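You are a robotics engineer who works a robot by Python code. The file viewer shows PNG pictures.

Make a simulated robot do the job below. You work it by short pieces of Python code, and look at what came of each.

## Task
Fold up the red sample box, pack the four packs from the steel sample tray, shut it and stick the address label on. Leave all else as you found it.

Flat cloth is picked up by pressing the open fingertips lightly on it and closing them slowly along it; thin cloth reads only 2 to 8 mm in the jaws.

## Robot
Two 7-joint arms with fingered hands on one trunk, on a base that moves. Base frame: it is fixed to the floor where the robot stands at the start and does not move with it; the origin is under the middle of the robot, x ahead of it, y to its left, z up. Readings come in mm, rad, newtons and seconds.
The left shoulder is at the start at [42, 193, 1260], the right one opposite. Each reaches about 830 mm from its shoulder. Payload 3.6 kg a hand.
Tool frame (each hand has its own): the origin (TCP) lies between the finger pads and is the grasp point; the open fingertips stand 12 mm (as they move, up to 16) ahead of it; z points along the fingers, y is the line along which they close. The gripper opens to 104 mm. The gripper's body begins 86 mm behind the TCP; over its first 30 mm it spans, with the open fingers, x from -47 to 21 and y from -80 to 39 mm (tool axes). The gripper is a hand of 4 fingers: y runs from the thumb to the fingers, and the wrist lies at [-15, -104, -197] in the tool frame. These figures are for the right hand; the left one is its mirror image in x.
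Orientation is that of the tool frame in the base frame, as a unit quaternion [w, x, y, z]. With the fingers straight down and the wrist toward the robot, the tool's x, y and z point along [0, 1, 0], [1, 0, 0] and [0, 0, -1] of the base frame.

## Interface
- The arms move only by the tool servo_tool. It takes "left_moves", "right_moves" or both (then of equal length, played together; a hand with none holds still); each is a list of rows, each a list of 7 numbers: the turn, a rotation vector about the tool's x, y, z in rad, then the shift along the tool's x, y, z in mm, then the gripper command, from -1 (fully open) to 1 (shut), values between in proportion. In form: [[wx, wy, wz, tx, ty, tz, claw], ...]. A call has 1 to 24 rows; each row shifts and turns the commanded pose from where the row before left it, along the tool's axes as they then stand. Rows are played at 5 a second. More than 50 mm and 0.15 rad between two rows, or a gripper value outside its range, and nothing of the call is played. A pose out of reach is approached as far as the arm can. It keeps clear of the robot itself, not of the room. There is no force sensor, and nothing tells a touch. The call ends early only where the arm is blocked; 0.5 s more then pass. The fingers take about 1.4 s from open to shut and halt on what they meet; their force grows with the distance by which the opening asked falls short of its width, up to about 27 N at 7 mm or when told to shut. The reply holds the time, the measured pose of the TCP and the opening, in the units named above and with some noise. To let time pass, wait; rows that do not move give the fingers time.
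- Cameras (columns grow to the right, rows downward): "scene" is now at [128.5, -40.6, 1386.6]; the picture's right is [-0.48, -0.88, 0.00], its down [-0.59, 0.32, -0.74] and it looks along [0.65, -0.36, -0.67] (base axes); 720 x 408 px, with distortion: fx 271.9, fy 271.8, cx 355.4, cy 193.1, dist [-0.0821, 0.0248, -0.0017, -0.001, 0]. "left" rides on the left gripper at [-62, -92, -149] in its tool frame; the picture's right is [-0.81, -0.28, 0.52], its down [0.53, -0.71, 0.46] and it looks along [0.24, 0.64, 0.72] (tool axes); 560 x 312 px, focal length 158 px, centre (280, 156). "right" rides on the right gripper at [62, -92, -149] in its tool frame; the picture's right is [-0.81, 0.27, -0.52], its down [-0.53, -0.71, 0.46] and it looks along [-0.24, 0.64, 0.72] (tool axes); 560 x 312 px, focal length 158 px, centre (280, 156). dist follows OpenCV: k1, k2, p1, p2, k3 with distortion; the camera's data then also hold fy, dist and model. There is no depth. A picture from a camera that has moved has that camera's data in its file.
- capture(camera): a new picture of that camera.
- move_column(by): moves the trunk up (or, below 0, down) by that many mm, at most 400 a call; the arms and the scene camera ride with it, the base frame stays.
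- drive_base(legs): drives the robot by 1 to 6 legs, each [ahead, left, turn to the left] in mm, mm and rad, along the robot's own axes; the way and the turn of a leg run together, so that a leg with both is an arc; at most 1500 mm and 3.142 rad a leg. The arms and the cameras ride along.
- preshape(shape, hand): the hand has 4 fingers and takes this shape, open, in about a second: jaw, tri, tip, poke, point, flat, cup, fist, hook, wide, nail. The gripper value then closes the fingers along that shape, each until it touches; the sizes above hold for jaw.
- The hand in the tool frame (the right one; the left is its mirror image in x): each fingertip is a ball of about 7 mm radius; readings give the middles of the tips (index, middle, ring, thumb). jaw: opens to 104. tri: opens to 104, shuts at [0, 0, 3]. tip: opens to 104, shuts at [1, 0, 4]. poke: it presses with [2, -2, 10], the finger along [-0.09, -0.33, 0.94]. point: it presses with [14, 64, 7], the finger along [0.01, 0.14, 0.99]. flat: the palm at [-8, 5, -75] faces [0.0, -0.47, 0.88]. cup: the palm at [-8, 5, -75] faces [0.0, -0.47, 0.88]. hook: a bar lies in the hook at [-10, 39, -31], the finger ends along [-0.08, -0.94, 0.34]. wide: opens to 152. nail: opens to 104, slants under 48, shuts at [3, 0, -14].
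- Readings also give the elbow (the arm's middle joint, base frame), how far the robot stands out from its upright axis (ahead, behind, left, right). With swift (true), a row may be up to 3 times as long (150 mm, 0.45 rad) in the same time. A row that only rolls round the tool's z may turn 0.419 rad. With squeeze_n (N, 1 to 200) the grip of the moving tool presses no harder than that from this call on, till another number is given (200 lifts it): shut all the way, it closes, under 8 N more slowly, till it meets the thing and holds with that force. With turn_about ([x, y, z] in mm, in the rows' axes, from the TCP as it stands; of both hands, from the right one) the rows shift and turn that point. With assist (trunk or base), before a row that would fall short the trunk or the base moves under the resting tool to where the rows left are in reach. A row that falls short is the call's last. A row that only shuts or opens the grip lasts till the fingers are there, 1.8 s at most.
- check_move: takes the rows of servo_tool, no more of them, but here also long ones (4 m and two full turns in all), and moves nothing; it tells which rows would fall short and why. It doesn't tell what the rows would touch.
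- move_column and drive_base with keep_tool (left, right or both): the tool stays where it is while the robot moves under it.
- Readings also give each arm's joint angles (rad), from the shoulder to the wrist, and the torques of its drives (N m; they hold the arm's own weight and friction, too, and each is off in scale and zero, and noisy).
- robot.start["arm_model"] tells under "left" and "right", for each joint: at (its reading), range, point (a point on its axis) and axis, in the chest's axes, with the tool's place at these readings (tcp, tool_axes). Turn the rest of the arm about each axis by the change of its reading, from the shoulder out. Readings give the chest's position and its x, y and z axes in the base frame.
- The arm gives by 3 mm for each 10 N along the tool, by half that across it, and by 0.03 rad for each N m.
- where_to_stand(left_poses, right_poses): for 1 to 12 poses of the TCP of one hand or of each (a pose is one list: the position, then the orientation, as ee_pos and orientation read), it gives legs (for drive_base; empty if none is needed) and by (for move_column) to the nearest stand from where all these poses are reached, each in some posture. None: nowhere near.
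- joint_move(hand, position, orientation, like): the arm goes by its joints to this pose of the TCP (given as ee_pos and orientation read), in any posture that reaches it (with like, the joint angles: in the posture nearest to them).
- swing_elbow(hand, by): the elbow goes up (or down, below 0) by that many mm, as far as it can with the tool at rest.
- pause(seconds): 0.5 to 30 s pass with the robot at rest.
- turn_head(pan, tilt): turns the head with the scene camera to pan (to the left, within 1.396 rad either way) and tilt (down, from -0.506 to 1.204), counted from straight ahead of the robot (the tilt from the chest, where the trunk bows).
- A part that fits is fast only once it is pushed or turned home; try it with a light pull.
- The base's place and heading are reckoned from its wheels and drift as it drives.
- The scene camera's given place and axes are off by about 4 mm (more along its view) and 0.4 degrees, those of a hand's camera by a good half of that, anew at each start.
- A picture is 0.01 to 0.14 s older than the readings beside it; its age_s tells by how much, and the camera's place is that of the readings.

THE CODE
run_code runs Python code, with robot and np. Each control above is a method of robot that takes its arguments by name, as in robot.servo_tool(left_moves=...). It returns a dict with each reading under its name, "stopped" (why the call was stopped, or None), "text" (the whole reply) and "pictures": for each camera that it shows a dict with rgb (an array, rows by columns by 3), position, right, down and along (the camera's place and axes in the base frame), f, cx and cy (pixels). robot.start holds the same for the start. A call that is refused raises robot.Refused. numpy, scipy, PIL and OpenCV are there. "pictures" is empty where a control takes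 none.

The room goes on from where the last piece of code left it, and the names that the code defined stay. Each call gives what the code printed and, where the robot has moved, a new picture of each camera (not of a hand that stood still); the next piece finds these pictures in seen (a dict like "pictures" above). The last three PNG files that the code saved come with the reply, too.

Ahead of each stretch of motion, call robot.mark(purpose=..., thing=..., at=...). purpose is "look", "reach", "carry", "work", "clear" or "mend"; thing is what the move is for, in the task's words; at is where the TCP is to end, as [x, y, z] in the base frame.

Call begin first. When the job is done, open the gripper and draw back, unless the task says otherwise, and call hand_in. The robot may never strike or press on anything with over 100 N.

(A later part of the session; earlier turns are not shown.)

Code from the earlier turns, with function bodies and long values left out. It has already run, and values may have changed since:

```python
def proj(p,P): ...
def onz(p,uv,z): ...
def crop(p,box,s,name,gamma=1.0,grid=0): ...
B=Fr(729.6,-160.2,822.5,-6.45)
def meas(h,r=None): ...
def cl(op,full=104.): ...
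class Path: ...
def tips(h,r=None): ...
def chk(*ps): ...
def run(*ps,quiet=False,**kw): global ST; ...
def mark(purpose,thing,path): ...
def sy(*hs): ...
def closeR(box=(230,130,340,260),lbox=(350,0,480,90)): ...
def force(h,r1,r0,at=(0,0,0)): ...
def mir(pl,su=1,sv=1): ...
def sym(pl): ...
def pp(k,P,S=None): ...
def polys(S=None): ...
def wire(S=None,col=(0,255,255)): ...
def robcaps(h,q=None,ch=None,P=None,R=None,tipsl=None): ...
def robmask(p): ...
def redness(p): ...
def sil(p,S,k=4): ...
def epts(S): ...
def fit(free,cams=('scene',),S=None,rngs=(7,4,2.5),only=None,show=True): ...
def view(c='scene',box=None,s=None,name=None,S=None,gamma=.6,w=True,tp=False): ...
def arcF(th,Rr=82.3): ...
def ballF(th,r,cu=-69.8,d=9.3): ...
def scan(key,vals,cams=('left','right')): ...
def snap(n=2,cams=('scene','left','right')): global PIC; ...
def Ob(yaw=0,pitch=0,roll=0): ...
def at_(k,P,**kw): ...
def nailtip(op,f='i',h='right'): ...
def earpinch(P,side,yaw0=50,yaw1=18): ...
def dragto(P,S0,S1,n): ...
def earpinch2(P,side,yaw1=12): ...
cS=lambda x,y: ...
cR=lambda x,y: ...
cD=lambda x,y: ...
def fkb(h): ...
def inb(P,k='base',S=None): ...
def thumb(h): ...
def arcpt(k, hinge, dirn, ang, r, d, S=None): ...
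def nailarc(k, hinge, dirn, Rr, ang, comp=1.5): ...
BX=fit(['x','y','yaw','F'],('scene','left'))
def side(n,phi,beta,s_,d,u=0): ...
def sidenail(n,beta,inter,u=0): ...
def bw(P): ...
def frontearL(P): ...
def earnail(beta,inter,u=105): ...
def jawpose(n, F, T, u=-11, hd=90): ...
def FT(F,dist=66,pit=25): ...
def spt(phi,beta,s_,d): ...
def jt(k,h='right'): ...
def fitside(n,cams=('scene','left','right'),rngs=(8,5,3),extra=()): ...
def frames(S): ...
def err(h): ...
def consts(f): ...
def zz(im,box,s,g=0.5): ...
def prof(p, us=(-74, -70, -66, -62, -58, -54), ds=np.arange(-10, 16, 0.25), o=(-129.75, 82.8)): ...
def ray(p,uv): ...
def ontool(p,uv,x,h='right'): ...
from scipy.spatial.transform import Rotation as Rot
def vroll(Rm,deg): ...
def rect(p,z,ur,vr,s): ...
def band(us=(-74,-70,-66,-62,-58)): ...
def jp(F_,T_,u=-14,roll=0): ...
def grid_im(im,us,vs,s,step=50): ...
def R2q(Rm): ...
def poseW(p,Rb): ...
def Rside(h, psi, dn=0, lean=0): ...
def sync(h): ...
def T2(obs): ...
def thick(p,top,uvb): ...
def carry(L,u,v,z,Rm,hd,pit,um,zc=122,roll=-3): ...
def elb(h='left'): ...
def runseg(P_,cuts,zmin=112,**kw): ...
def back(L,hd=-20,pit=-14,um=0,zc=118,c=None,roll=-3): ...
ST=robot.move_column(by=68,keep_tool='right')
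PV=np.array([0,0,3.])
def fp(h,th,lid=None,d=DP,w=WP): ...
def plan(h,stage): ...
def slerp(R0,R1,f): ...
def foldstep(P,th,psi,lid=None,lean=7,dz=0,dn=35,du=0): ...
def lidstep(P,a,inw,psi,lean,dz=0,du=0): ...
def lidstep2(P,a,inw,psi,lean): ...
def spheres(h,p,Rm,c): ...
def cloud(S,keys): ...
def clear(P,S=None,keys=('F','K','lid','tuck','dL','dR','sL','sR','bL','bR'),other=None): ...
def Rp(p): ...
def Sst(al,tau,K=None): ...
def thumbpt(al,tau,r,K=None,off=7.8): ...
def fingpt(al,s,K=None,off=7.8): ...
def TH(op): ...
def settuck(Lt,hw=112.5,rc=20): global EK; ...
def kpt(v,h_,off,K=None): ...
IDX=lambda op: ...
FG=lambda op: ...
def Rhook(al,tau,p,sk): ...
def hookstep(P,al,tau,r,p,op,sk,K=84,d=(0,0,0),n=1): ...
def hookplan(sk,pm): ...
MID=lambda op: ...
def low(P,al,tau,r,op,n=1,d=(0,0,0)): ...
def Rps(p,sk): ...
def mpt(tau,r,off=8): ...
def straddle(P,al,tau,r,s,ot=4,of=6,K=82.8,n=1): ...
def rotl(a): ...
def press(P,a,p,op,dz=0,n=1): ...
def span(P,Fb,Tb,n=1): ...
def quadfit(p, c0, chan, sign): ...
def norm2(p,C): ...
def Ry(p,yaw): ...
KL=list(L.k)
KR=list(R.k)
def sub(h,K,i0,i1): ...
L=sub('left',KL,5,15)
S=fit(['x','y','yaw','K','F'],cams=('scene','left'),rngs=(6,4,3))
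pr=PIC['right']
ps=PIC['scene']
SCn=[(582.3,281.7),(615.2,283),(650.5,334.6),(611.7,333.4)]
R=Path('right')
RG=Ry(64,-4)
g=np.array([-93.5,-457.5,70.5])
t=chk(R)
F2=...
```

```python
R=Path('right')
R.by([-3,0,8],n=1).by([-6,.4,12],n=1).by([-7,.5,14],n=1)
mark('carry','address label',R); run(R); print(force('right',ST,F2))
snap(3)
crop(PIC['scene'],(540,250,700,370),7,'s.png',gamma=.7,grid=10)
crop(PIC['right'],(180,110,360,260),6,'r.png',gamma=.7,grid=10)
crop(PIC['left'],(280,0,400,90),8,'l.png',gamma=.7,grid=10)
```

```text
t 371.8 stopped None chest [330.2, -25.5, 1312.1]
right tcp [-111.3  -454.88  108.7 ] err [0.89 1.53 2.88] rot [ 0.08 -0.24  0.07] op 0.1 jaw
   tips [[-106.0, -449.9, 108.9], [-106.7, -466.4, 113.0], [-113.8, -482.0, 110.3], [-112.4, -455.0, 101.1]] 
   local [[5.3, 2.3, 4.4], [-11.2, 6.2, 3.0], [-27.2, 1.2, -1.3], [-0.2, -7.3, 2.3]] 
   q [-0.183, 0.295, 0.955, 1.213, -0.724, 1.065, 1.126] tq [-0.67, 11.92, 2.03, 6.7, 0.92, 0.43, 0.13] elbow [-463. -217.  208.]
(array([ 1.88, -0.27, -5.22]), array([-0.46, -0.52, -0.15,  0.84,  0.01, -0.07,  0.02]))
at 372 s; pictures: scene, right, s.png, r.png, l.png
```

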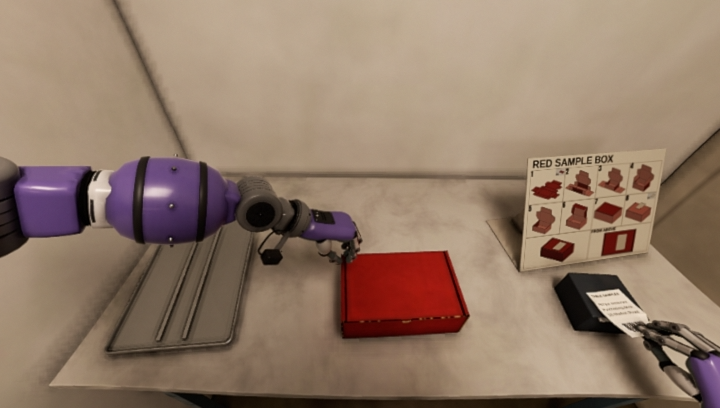

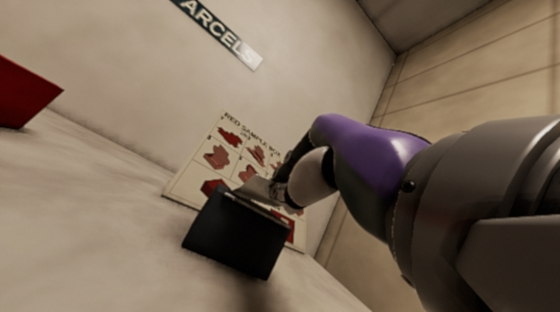

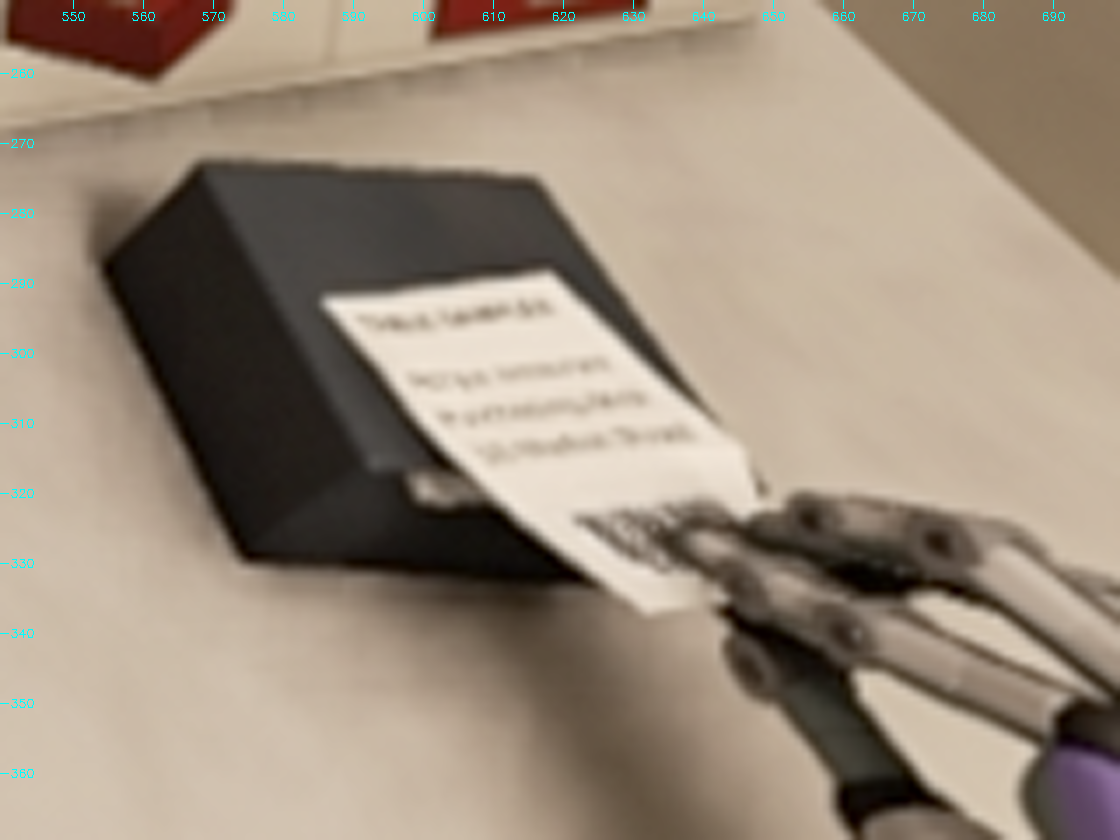

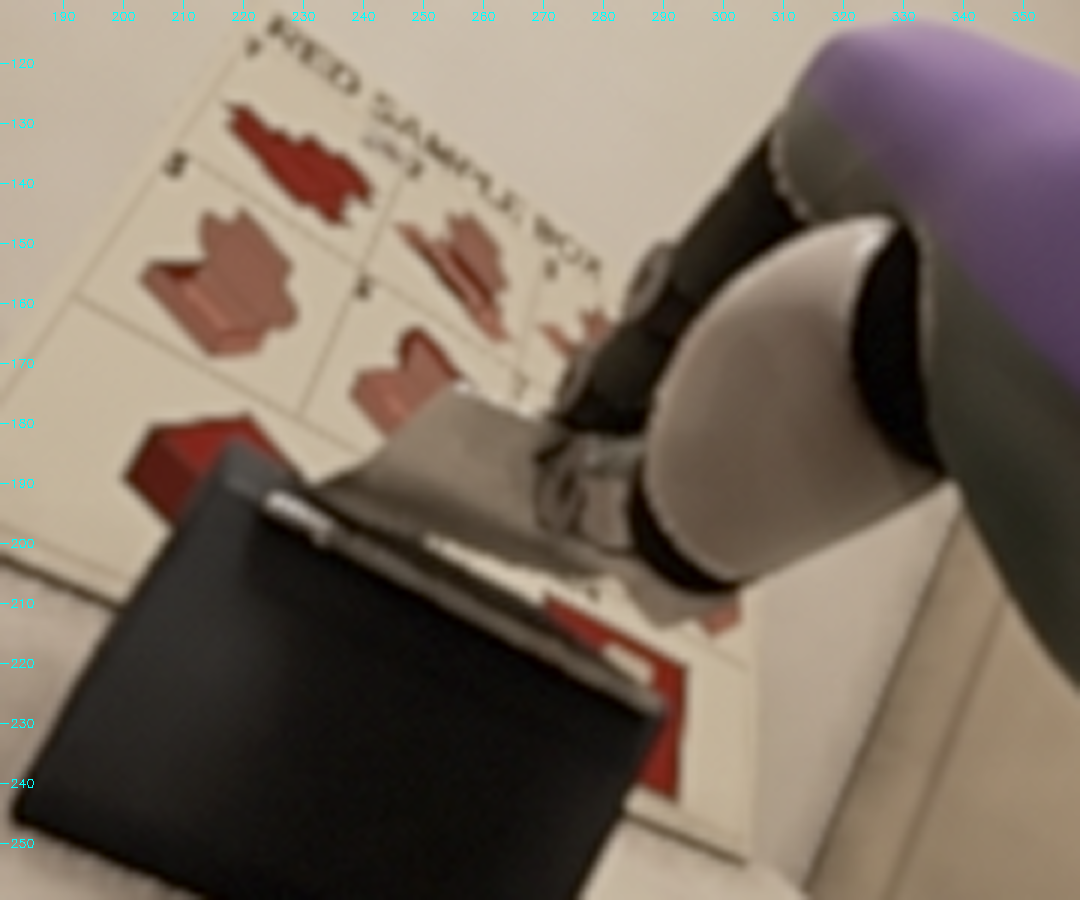

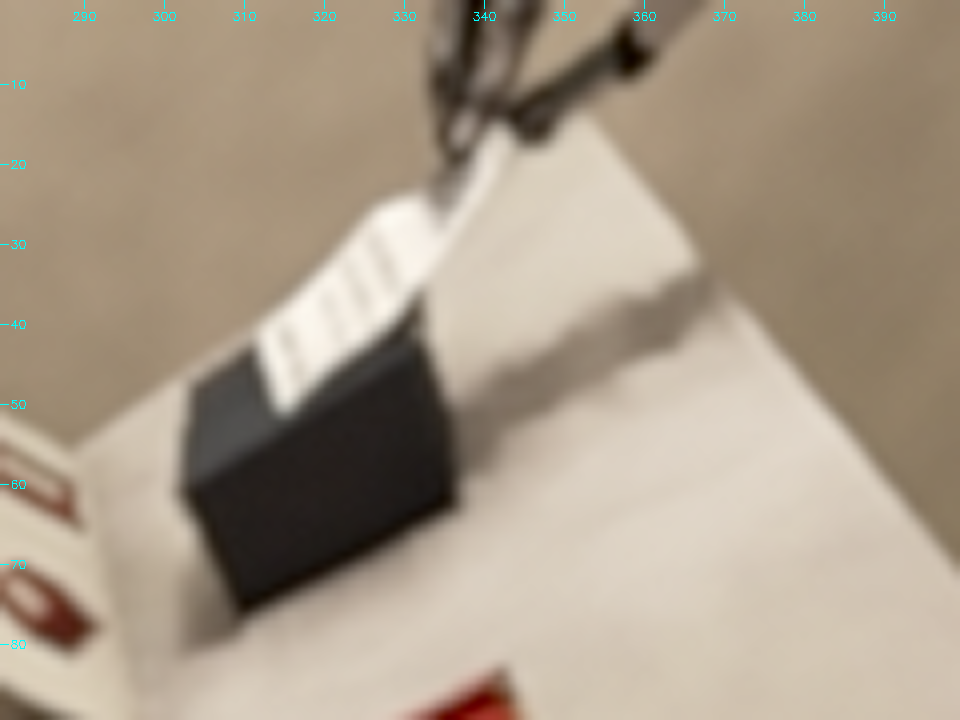

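```python
R=Path('right')
R.by([-6,4,30],n=1).to([-112,-410,178],n=2).to([-85,-290,195],Ry(68,-2),n=4).to([-70,-215,192],Ry(70,-1),n=3,ease=True).smooth(2)
t=chk(R)
if 'every row' in t:
    mark('carry','address label',R); run(R)
    snap(3); PL2=dict(PIC)
    crop(PIC['scene'],(430,220,620,360),6,'s.png',gamma=.7,grid=10)
    crop(PIC['right'],(180,110,360,260),6,'r.png',gamma=.7,grid=10)
    crop(PIC['left'],(240,0,400,120),7,'l.png',gamma=.7,grid=10)
```

```text
check 10 : every row is in reach
right fingertips at the last pose, as now bent (base frame): [[641.0, -360.0, 1017.0], [639.0, -377.0, 1021.0], [632.0, -392.0, 1017.0], [636.0, -365.0, 1009.0]]
t 375.4 stopped None chest [327.7, -24.9, 1314.1]
right tcp [ -69.64 -218.1   193.4 ] err [ 0.36 -3.1   1.4 ] rot [ 0.11  0.03 -0.2 ] op 0.1 jaw
   tips [[-64.6, -212.9, 194.1], [-65.3, -228.4, 198.1], [-71.0, -245.3, 194.9], [-69.4, -217.8, 185.5]] 
   local [[5.3, 2.3, 4.4], [-10.2, 6.0, 2.7], [-27.2, 1.2, -1.3], [0.3, -7.3, 2.9]] 
   q [-0.578, 0.204, 0.29, 2.04, 0.093, 0.487, 0.262] tq [-2.36, 5.08, 1.55, 8.71, 0.23, 0.89, 0.2] elbow [-567. -177.  238.]
at 375 s; pictures: scene, right, s.png, r.png, l.png
```

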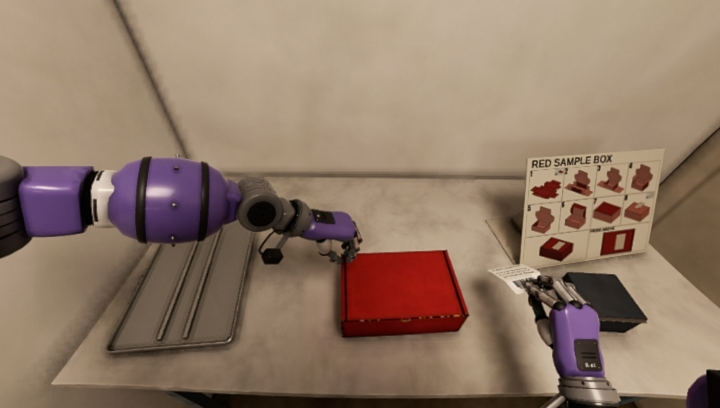

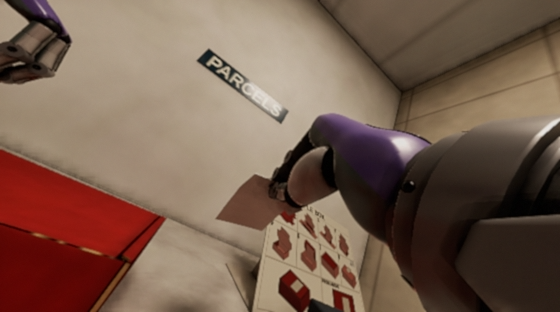

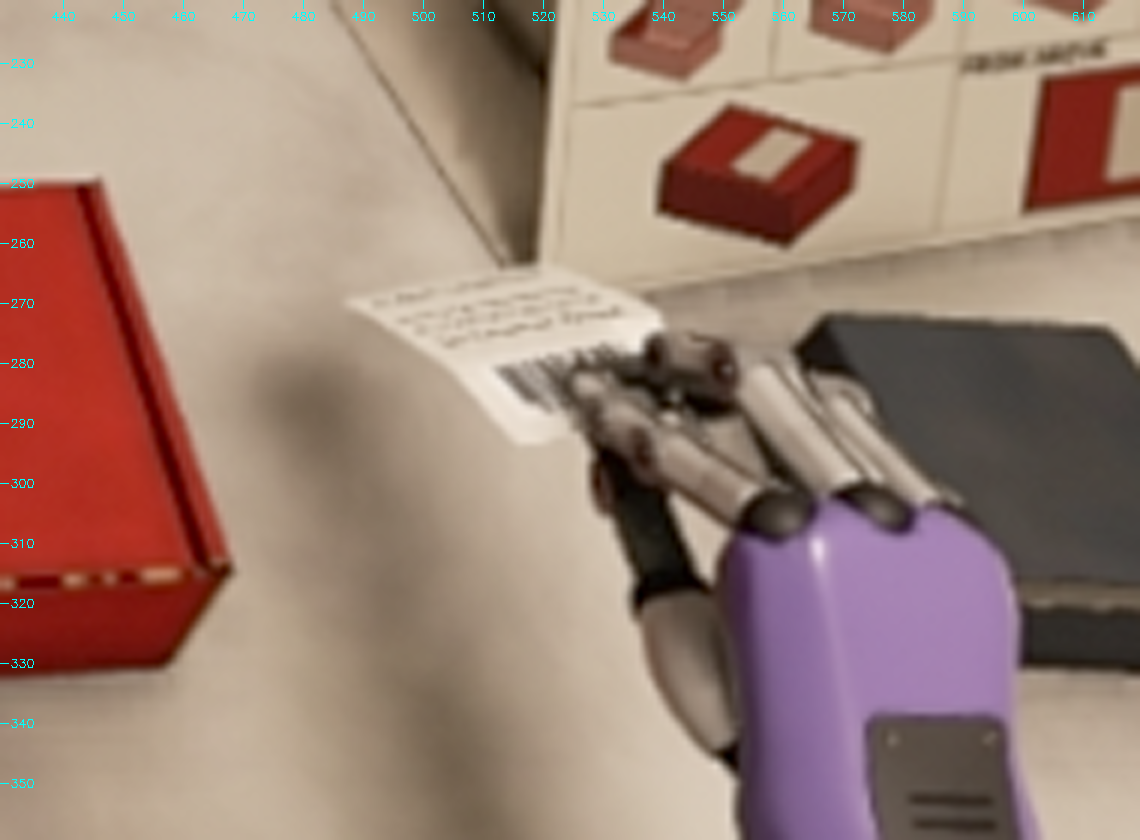

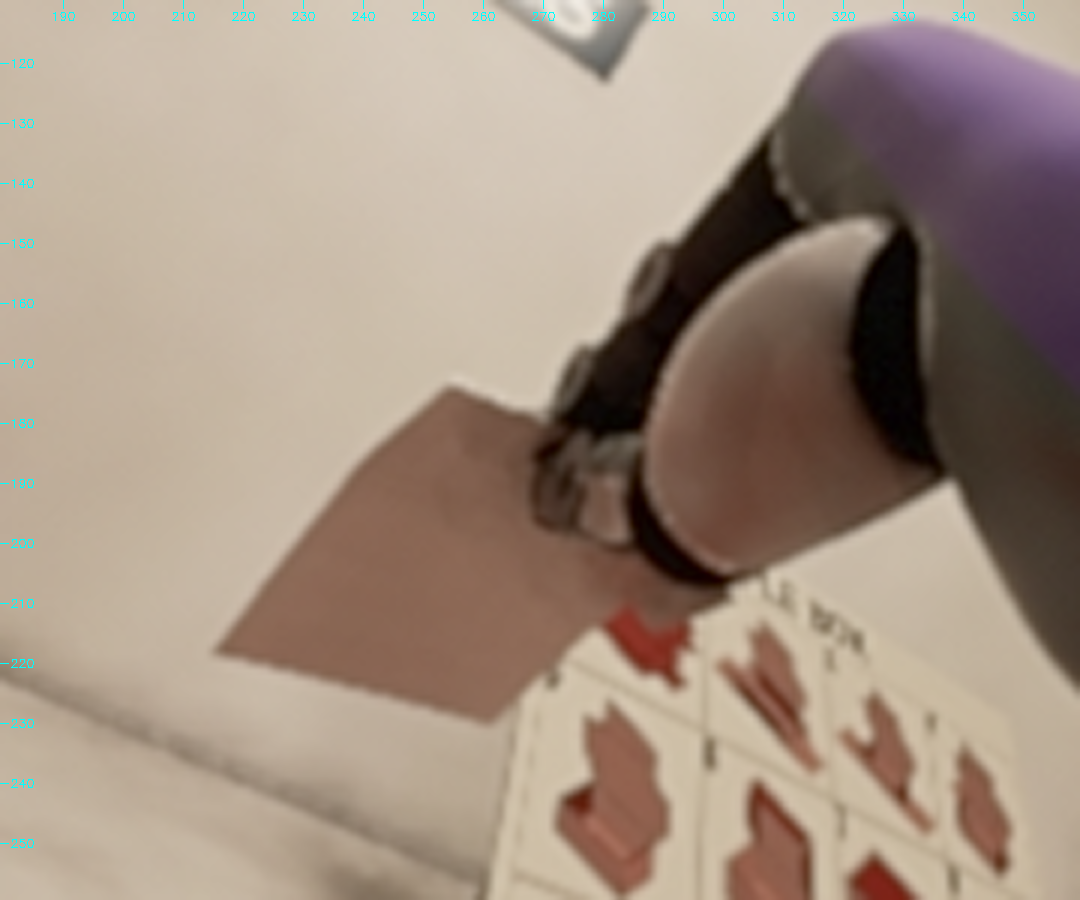

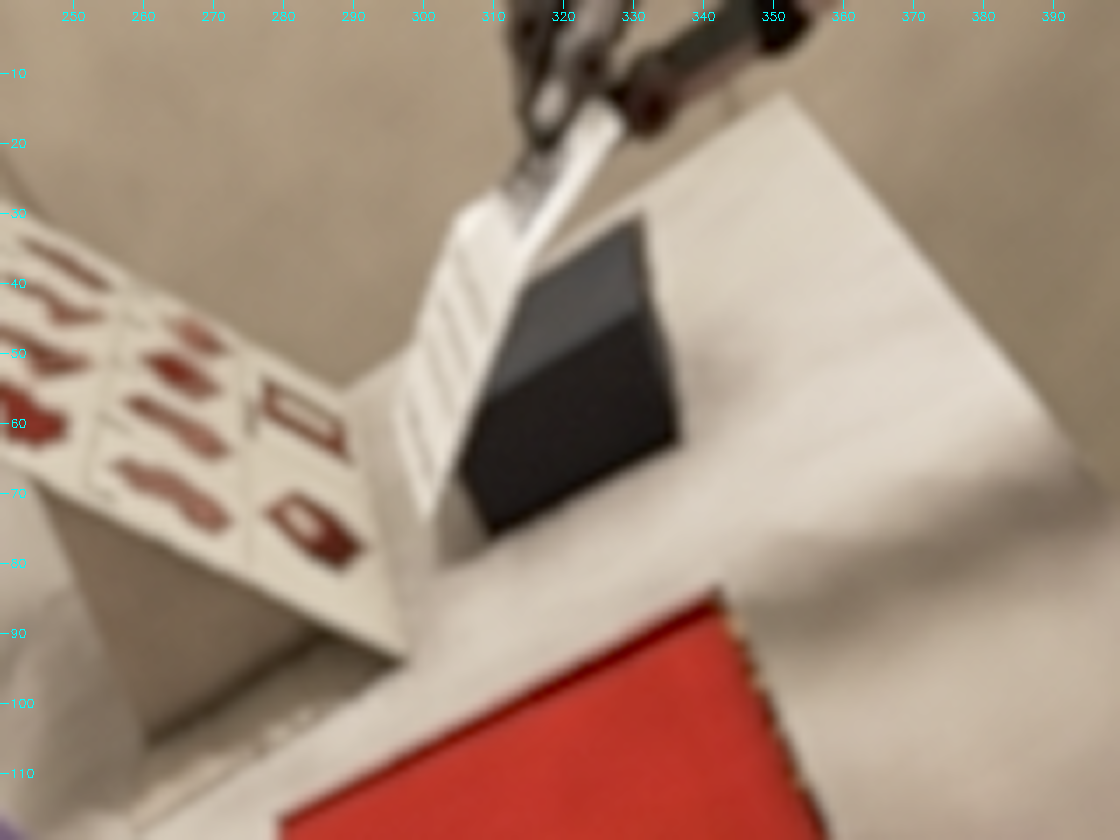

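```python
ps,pr,pl=PIC['scene'],PIC['right'],PIC['left']
A=lambda *a: np.array(a,float)
FLc=T2([(ps,A(486.8,269.4)),(pr,A(215,218)),(pl,A(300.7,74))]); FRc=T2([(ps,A(521.5,263.5)),(pr,A(261.5,230)),(pl,A(295.5,57))]); NLc=T2([(ps,A(515.5,293.6)),(pr,A(254.5,173.3)),(pl,A(328.5,17.5))])
MLc=T2([(ps,A(504.5,280.5)),(pr,A(238,188)),(pl,A(314.5,39))])
for x in (FLc,FRc,NLc,MLc): print(x)
print(T2([(pr,A(215,218)),(pl,A(300.7,74))]),T2([(pr,A(261.5,230)),(pl,A(295.5,57))]),T2([(pr,A(254.5,173.3)),(pl,A(328.5,17.5))]))
print(np.linalg.norm(FLc[0]-FRc[0]),np.linalg.norm(FLc[0]-MLc[0]),np.linalg.norm(NLc[0]-MLc[0]))
```

```text
(array([  10.1, -183.7,  125.1]), [[0.7, 0.2], [-0.7, -0.4], [-0.2, 0.3]])
(array([  16.8, -257.6,  138.6]), [[0.8, -0.5], [0.1, -1.2], [0.8, 1.0]])
(array([ -81.5, -182.9,  189.8]), [[1.3, 0.5], [-0.7, -1.4], [-0.3, 1.2]])
(array([ -45.8, -182.3,  172.5]), [[0.6, 0.6], [0.4, -1.2], [-0.3, 1.1]])
(array([   9.7, -184.7,  125.1]), [[0.0, -0.0], [0.0, 0.0]]) (array([  18.1, -259.6,  138.8]), [[0.9, -1.1], [0.3, 0.8]]) (array([ -82.3, -184.3,  189.8]), [[0.7, -0.7], [0.1, 0.7]])
75.42115087957757 73.30436549074005 39.67543320494435
at 375 s; pictures: none, as the robot has not moved
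```

```python
for cams in (('scene',),('left',),('right',)): fit(['x','y','yaw'],cams=cams,rngs=(6,4,3))
BX.update(x=3.0,y=0.3,yaw=3.5)
pm,Rm=meas('right'); pm=B.b(pm); Rm=B.R.T@Rm
LT={k:(v[0]-pm)@Rm for k,v in dict(FL=FLc,FR=FRc,NL=NLc,ML=MLc).items()}
R=Path('right'); L=Path('left')
R1=Rot.from_euler('x',10.3,degrees=True).as_matrix()@R.R
w_=R1@(LT['FL']-LT['FR']); d_=R1@(LT['FL']-LT['NL'])
y1=np.degrees(np.arctan2(-w_[0],w_[1])); y2=np.degrees(np.arctan2(d_[1],d_[0])); print(w_,d_,y1,y2)
R1=Rot.from_euler('z',BX['yaw']-(y1+y2)/2,degrees=True).as_matrix()@R1
FM=(LT['FL']+LT['FR'])/2
ZL=83.5
tgt=bw((57,-21,ZL+13))
R.to(tgt+[-12,-70,22],slerp(R.R,R1,.7),at=FM,n=4).to(tgt,R1,at=FM,n=3).smooth(2)
print(R.p,np.array([k[0]+k[1]@LT['FL'] for k in R.k]).round())
RW=Ry(6,BX['yaw']-85)
L.wait(2).to(bw((48,52,128)),RW,cl(2),n=5,ease=True)
clear(R,keys=('F','lid','sR'),other=L); t=chk(L,R)
```

```text
{'x': 4.7, 'y': 1.2, 'yaw': 3.2} n [286] med 0.21
{'x': 4.9, 'y': 3.1, 'yaw': 3.8} n [206] med 0.67
{'x': -4.8, 'y': -3.9, 'yaw': 4.7} n [133] med 0.13
[-6.95 75.1  -0.22] [ 91.64  10.96 -63.71] 5.283835896364666 6.822070273637434
[-22.26 -22.13 158.73] [[  19. -148.  122.]
 [  28. -115.  121.]
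 [  37.  -83.  119.]
 [  45.  -53.  116.]
 [  51.  -27.  111.]
 [  55.   -3.  104.]
 [  59.   20.   98.]]
0 [ -61. -184.  189.] op 0 sR 94 sph 17  other 256
1 [ -52. -152.  187.] op 0 F 78 sph 17  other 224
2 [ -43. -122.  184.] op 0 F 71 sph 18  other 184
3 [-36. -93. 179.] op 0 F 63 sph 18  other 143
4 [-30. -68. 173.] op 0 F 55 sph 18  other 105
5 [-26. -45. 166.] op 0 F 47 sph 18  other 75
6 [-22. -22. 159.] op 0 F 38 sph 18  other 54
check 7 : every row is in reach
left fingertips at the last pose, as now bent (base frame): [[777.0, -120.0, 949.0], [794.0, -119.0, 949.0], [811.0, -118.0, 953.0], [782.0, -99.0, 948.0]]
right fingertips at the last pose, as now bent (base frame): [[710.0, -174.0, 985.0], [708.0, -190.0, 986.0], [700.0, -205.0, 980.0], [706.0, -178.0, 976.0]]
at 375 s; pictures: scene
```

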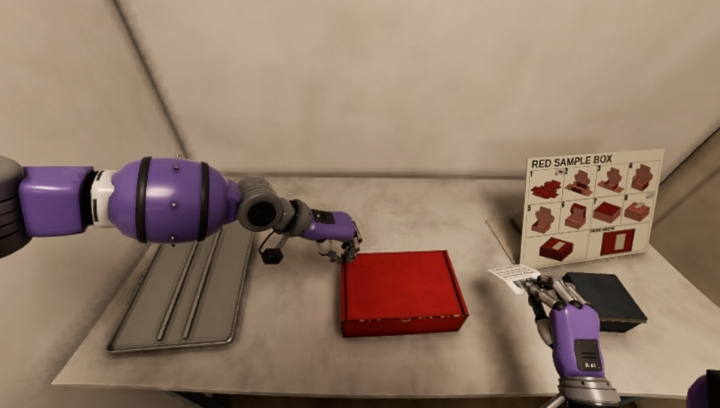

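```python
L=Path('left'); L.wait(2).to(bw((74,58,126)),RW,cl(2),n=5,ease=True)
t=chk(L,R)
if 'every row' in t:
    mark('carry','address label',R); run(L,R)
    snap(3); PL3=dict(PIC)
    crop(PIC['scene'],(335,225,485,345),8,'s.png',gamma=.7,grid=10)
    crop(PIC['right'],(180,130,340,270),7,'r.png',gamma=.7,grid=10)
    crop(PIC['left'],(260,70,440,240),6,'l.png',gamma=.7,grid=10)
    pm,Rm=meas('right')
    for k in LT: print(k,[proj(PIC[c],pm+Rm@LT[k])[0].round(1).tolist() for c in PIC])
```

```text
check 7 : every row is in reach
left fingertips at the last pose, as now bent (base frame): [[803.0, -115.0, 947.0], [820.0, -114.0, 947.0], [837.0, -113.0, 951.0], [808.0, -94.0, 946.0]]
right fingertips at the last pose, as now bent (base frame): [[710.0, -174.0, 985.0], [708.0, -190.0, 986.0], [700.0, -205.0, 980.0], [706.0, -178.0, 976.0]]
t 378.9 stopped None chest [327.7, -23.7, 1314.8]
left tcp [ 68.46  63.89 127.9 ] err [-4.87  1.19  0.6 ] rot [0.34 0.39 0.11] op 0.0 jaw
   tips [[63.5, 57.6, 123.0], [79.5, 61.0, 123.4], [97.4, 65.6, 128.2], [67.9, 67.9, 125.5]] 
   local [[-5.8, 5.0, 5.4], [10.5, 4.1, 4.9], [28.9, 2.7, -0.2], [0.1, -4.3, 2.0]] 
   q [1.438, 0.431, -1.731, 1.349, 1.929, -0.646, -0.805] tq [18.89, 1.23, 4.87, 1.98, 0.35, 0.64, 0.17] elbow [-116.  391.  407.]
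right tcp [-21.69 -22.68 159.9 ] err [ 0.57 -0.55  1.17] rot [0.03 0.03 0.05] op 0.1 jaw
   tips [[-16.5, -17.9, 161.5], [-17.3, -34.5, 163.0], [-24.2, -49.6, 156.6], [-21.4, -21.0, 152.2]] 
   local [[5.3, 2.3, 4.4], [-10.8, 6.6, 3.0], [-27.2, 1.2, -1.3], [0.3, -7.3, 2.9]] 
   q [-0.204, 0.332, -0.585, 1.892, 1.136, 0.885, -0.935] tq [0.28, 1.67, 0.3, 8.54, -0.59, 0.34, 0.11] elbow [-466. -192.  199.]
FL [[389.3, 257.4], [293.2, 163.2], [215.0, 217.7]]
FR [[421.7, 256.2], [284.6, 131.2], [262.1, 228.8]]
NL [[399.4, 277.8], [340.8, 89.4], [254.6, 172.2]]
ML [[395.6, 266.7], [315.3, 119.9], [239.0, 186.9]]
at 379 s; pictures: scene, right, left, s.png, r.png, l.png
```

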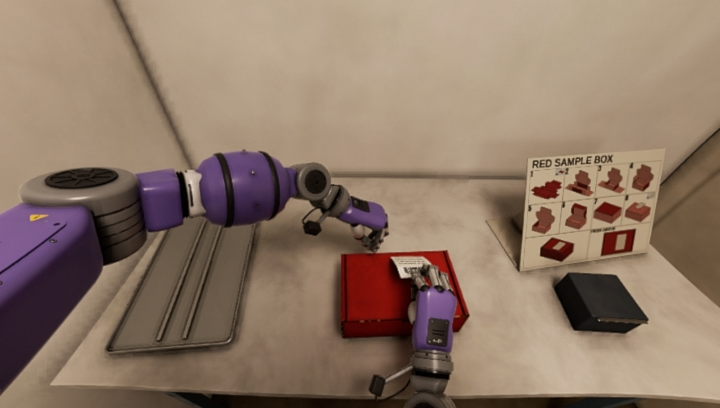

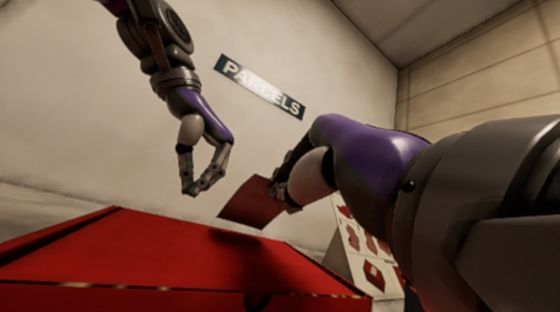

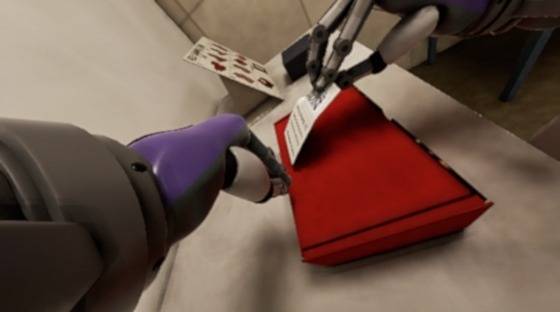

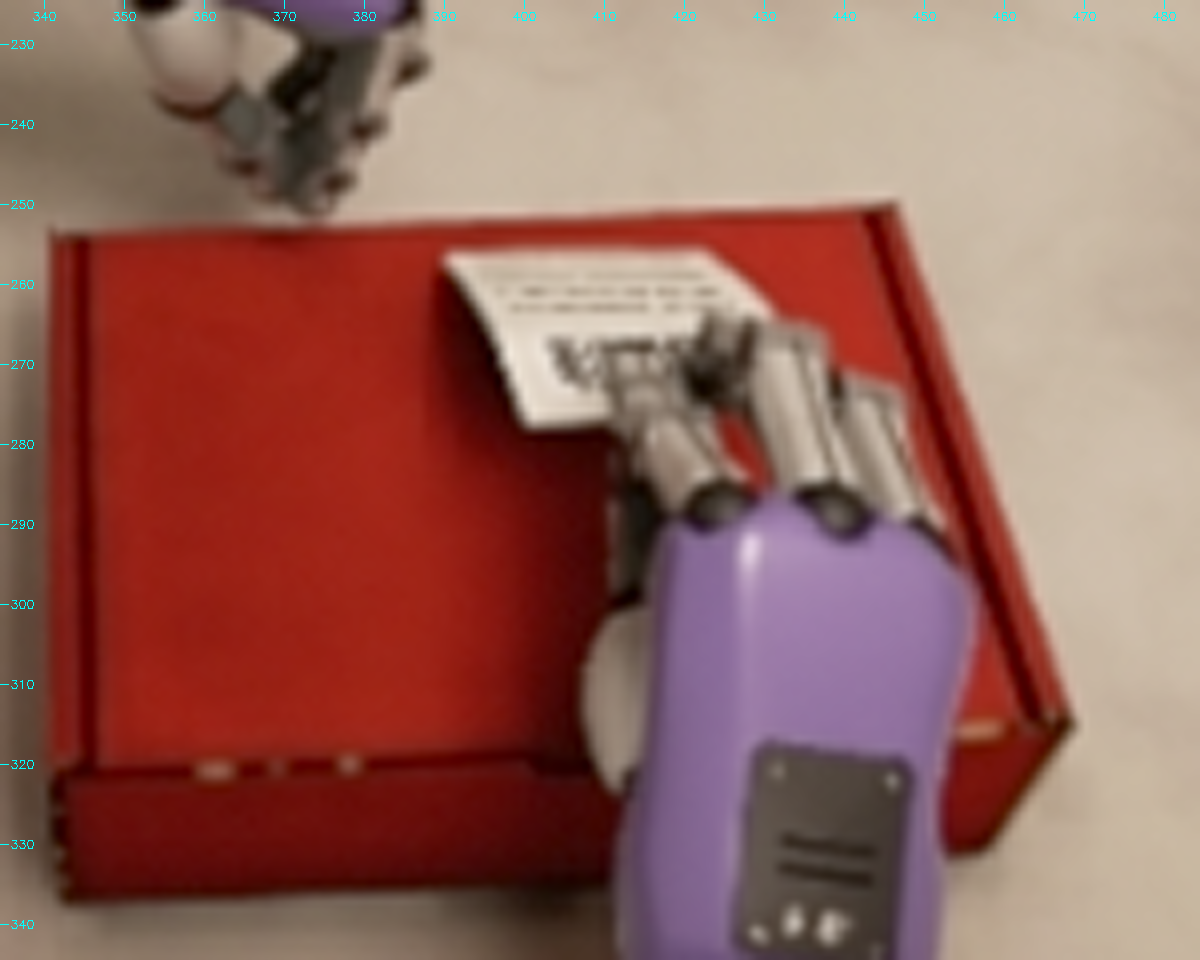

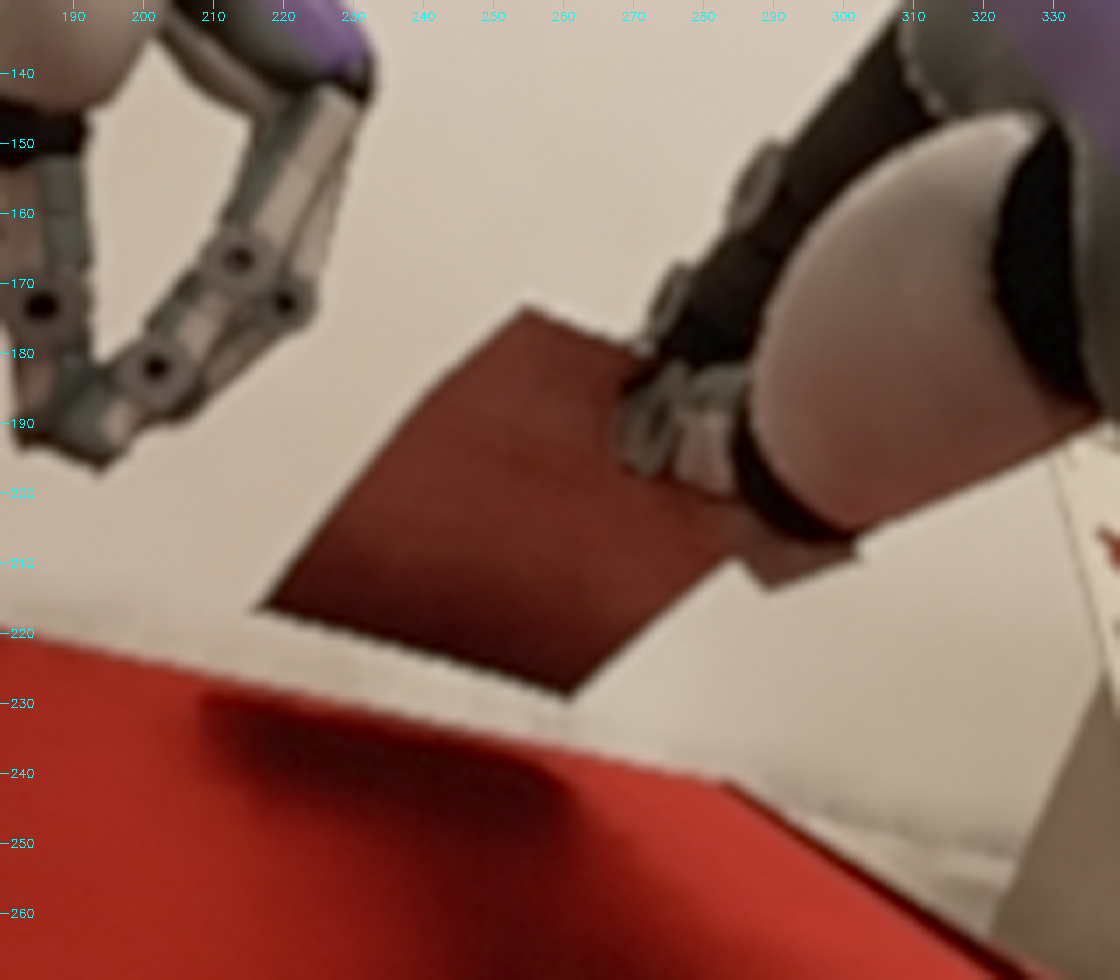

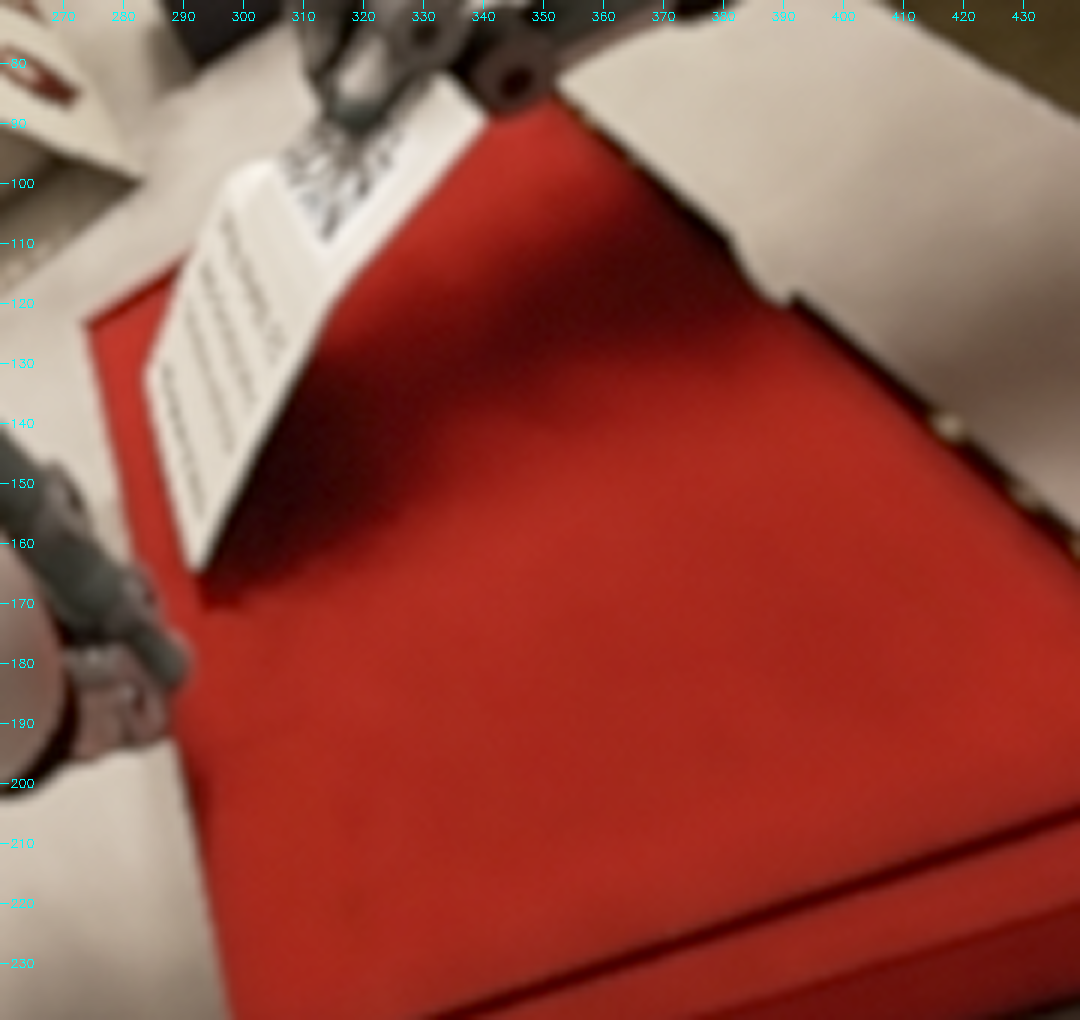

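```python
ps,pr,pl=PIC['scene'],PIC['right'],PIC['left']
FLc=T2([(ps,A(389.3,256)),(pr,A(215.7,216.5)),(pl,A(292.3,166))]); FRc=T2([(ps,A(422.5,255.4)),(pr,A(261,230)),(pl,A(283.3,132))]); NLc=T2([(ps,A(400,278)),(pr,A(254.6,173)),(pl,A(341,89.8))])
RRc=T2([(ps,A(446.3,250)),(pr,A(283,241.3)),(pl,A(273.3,123))])
S=fit(['x','y','yaw'],cams=('scene','left','right'),rngs=(6,4,3))
for cams in (('scene',),('left',),('right',)): fit(['x','y','yaw'],cams=cams,rngs=(6,4,3))
for x in (FLc,FRc,NLc,RRc): print(x,inb(x[0],'base',S).round(1))
print(inb(tips('right'),'base',S).round(1))
```

```text
{'x': 3.3, 'y': 2.4, 'yaw': 3.3} n [247, 118, 160] med 0.66
{'x': 3.3, 'y': 0.9, 'yaw': 2.9} n [231] med 0.29
{'x': 5.8, 'y': 4.1, 'yaw': 3.2} n [143] med 0.97
{'x': -6.5, 'y': 1.4, 'yaw': 3.6} n [154] med 0.13
(array([63.3, 20.5, 98.6]), [[-0.3, 0.2], [-1.2, 0.8], [-1.0, -1.5]]) [60.9 14.7 97.3]
(array([ 67.5, -57.2,  96.7]), [[-0.4, -0.0], [0.9, -0.1], [-0.0, 0.3]]) [ 60.6 -63.2  95.4]
(array([-32.1,  12.3, 161.8]), [[-0.3, 0.1], [0.4, 0.2], [-0.2, -0.1]]) [-34.8  11.9 160.5]
(array([  93.9, -120.6,   82.8]), [[-1.1, -0.1], [1.8, 0.2], [-0.3, 0.4]]) [  83.4 -128.    81.5]
[[-20.9 -19.1 160.2]
 [-22.7 -35.7 161.7]
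 [-30.4 -50.3 155.3]
 [-26.  -21.9 150.9]]
at 379 s; pictures: none, as the robot has not moved
```

```python
BX.update(x=3.3,y=2.4,yaw=3.3); Rb=frames(BX)['base'][0]
R=Path('right'); L=Path('left'); p0=R.p.copy()
R2r=Rot.from_euler('z',-.7,degrees=True).as_matrix()@R.R
D=lambda *a: Rb@np.array(a,float)
R.to(p0+D(-2.5,4.3,-7),R2r,n=1).to(p0+D(-2.7,4.6,-14),n=1).to(p0+D(-7,4.6,-22),n=1).to(p0+D(-11,4.6,-32),n=1).to(p0+D(-13.5,4.6,-43),n=1)
EL=np.array([4.,-1,-.5])
L.wait(2).to(bw((46,-20,116))+EL,n=3,ease=True)
clear(R,keys=('F','lid','sR'),other=L); t=chk(L,R)
if 'every row' in t:
    mark('carry','address label',R); run(L,R)
    snap(3); PL4=dict(PIC)
    crop(PIC['scene'],(335,225,485,345),8,'s.png',gamma=.7,grid=10)
    crop(PIC['right'],(180,130,340,270),7,'r.png',gamma=.7,grid=10)
    crop(PIC['left'],(260,70,440,240),6,'l.png',gamma=.7,grid=10)
```

```text
0 [-25. -18. 152.] op 0 F 32 sph 18  other 80
1 [-25. -18. 145.] op 0 F 26 sph 18  other 81
2 [-30. -18. 137.] op 0 F 21 sph 18  other 74
3 [-34. -18. 127.] op 0 F 15 sph 18  other 68
4 [-36. -18. 116.] op 0 F 5 sph 17  other 66
check 5 : every row is in reach
left fingertips at the last pose, as now bent (base frame): [[775.0, -186.0, 936.0], [792.0, -184.0, 937.0], [810.0, -182.0, 940.0], [782.0, -179.0, 937.0]]
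right fingertips at the last pose, as now bent (base frame): [[697.0, -169.0, 942.0], [694.0, -186.0, 943.0], [686.0, -200.0, 937.0], [692.0, -172.0, 933.0]]
t 381.2 stopped None chest [328.0, -23.7, 1314.4]
left tcp [ 51.82 -16.89 117.3 ] err [-2.55 -0.97  0.5 ] rot [0.46 0.29 0.12] op 0.0 jaw
   tips [[47.1, -23.0, 113.9], [62.4, -19.1, 114.5], [80.8, -15.2, 117.6], [52.0, -14.2, 115.2]] 
   local [[-5.6, 5.0, 3.9], [10.1, 3.5, 3.1], [28.9, 2.7, -0.2], [0.6, -2.8, 1.8]] 
   q [1.454, 0.237, -1.803, 1.295, 1.826, -0.557, -0.604] tq [18.43, -0.07, 5.51, 1.77, 0.25, 0.72, 0.18] elbow [-102.  333.  406.]
right tcp [-37.4  -18.12 117.2 ] err [-1.4   0.2   1.47] rot [ 0.03 -0.09  0.33] op 0.1 jaw
   tips [[-32.1, -13.4, 118.8], [-33.1, -30.0, 120.3], [-40.1, -45.0, 113.9], [-37.3, -15.8, 110.1]] 
   local [[5.3, 2.3, 4.4], [-10.8, 6.6, 3.0], [-27.2, 1.2, -1.3], [1.0, -7.0, 2.5]] 
   q [-0.143, 0.37, -0.719, 1.73, 1.126, 1.066, -0.85] tq [0.58, 1.71, 0.59, 7.82, -0.6, 0.45, 0.15] elbow [-448. -197.  195.]
at 381 s; pictures: scene, right, left, s.png, r.png, l.png
```

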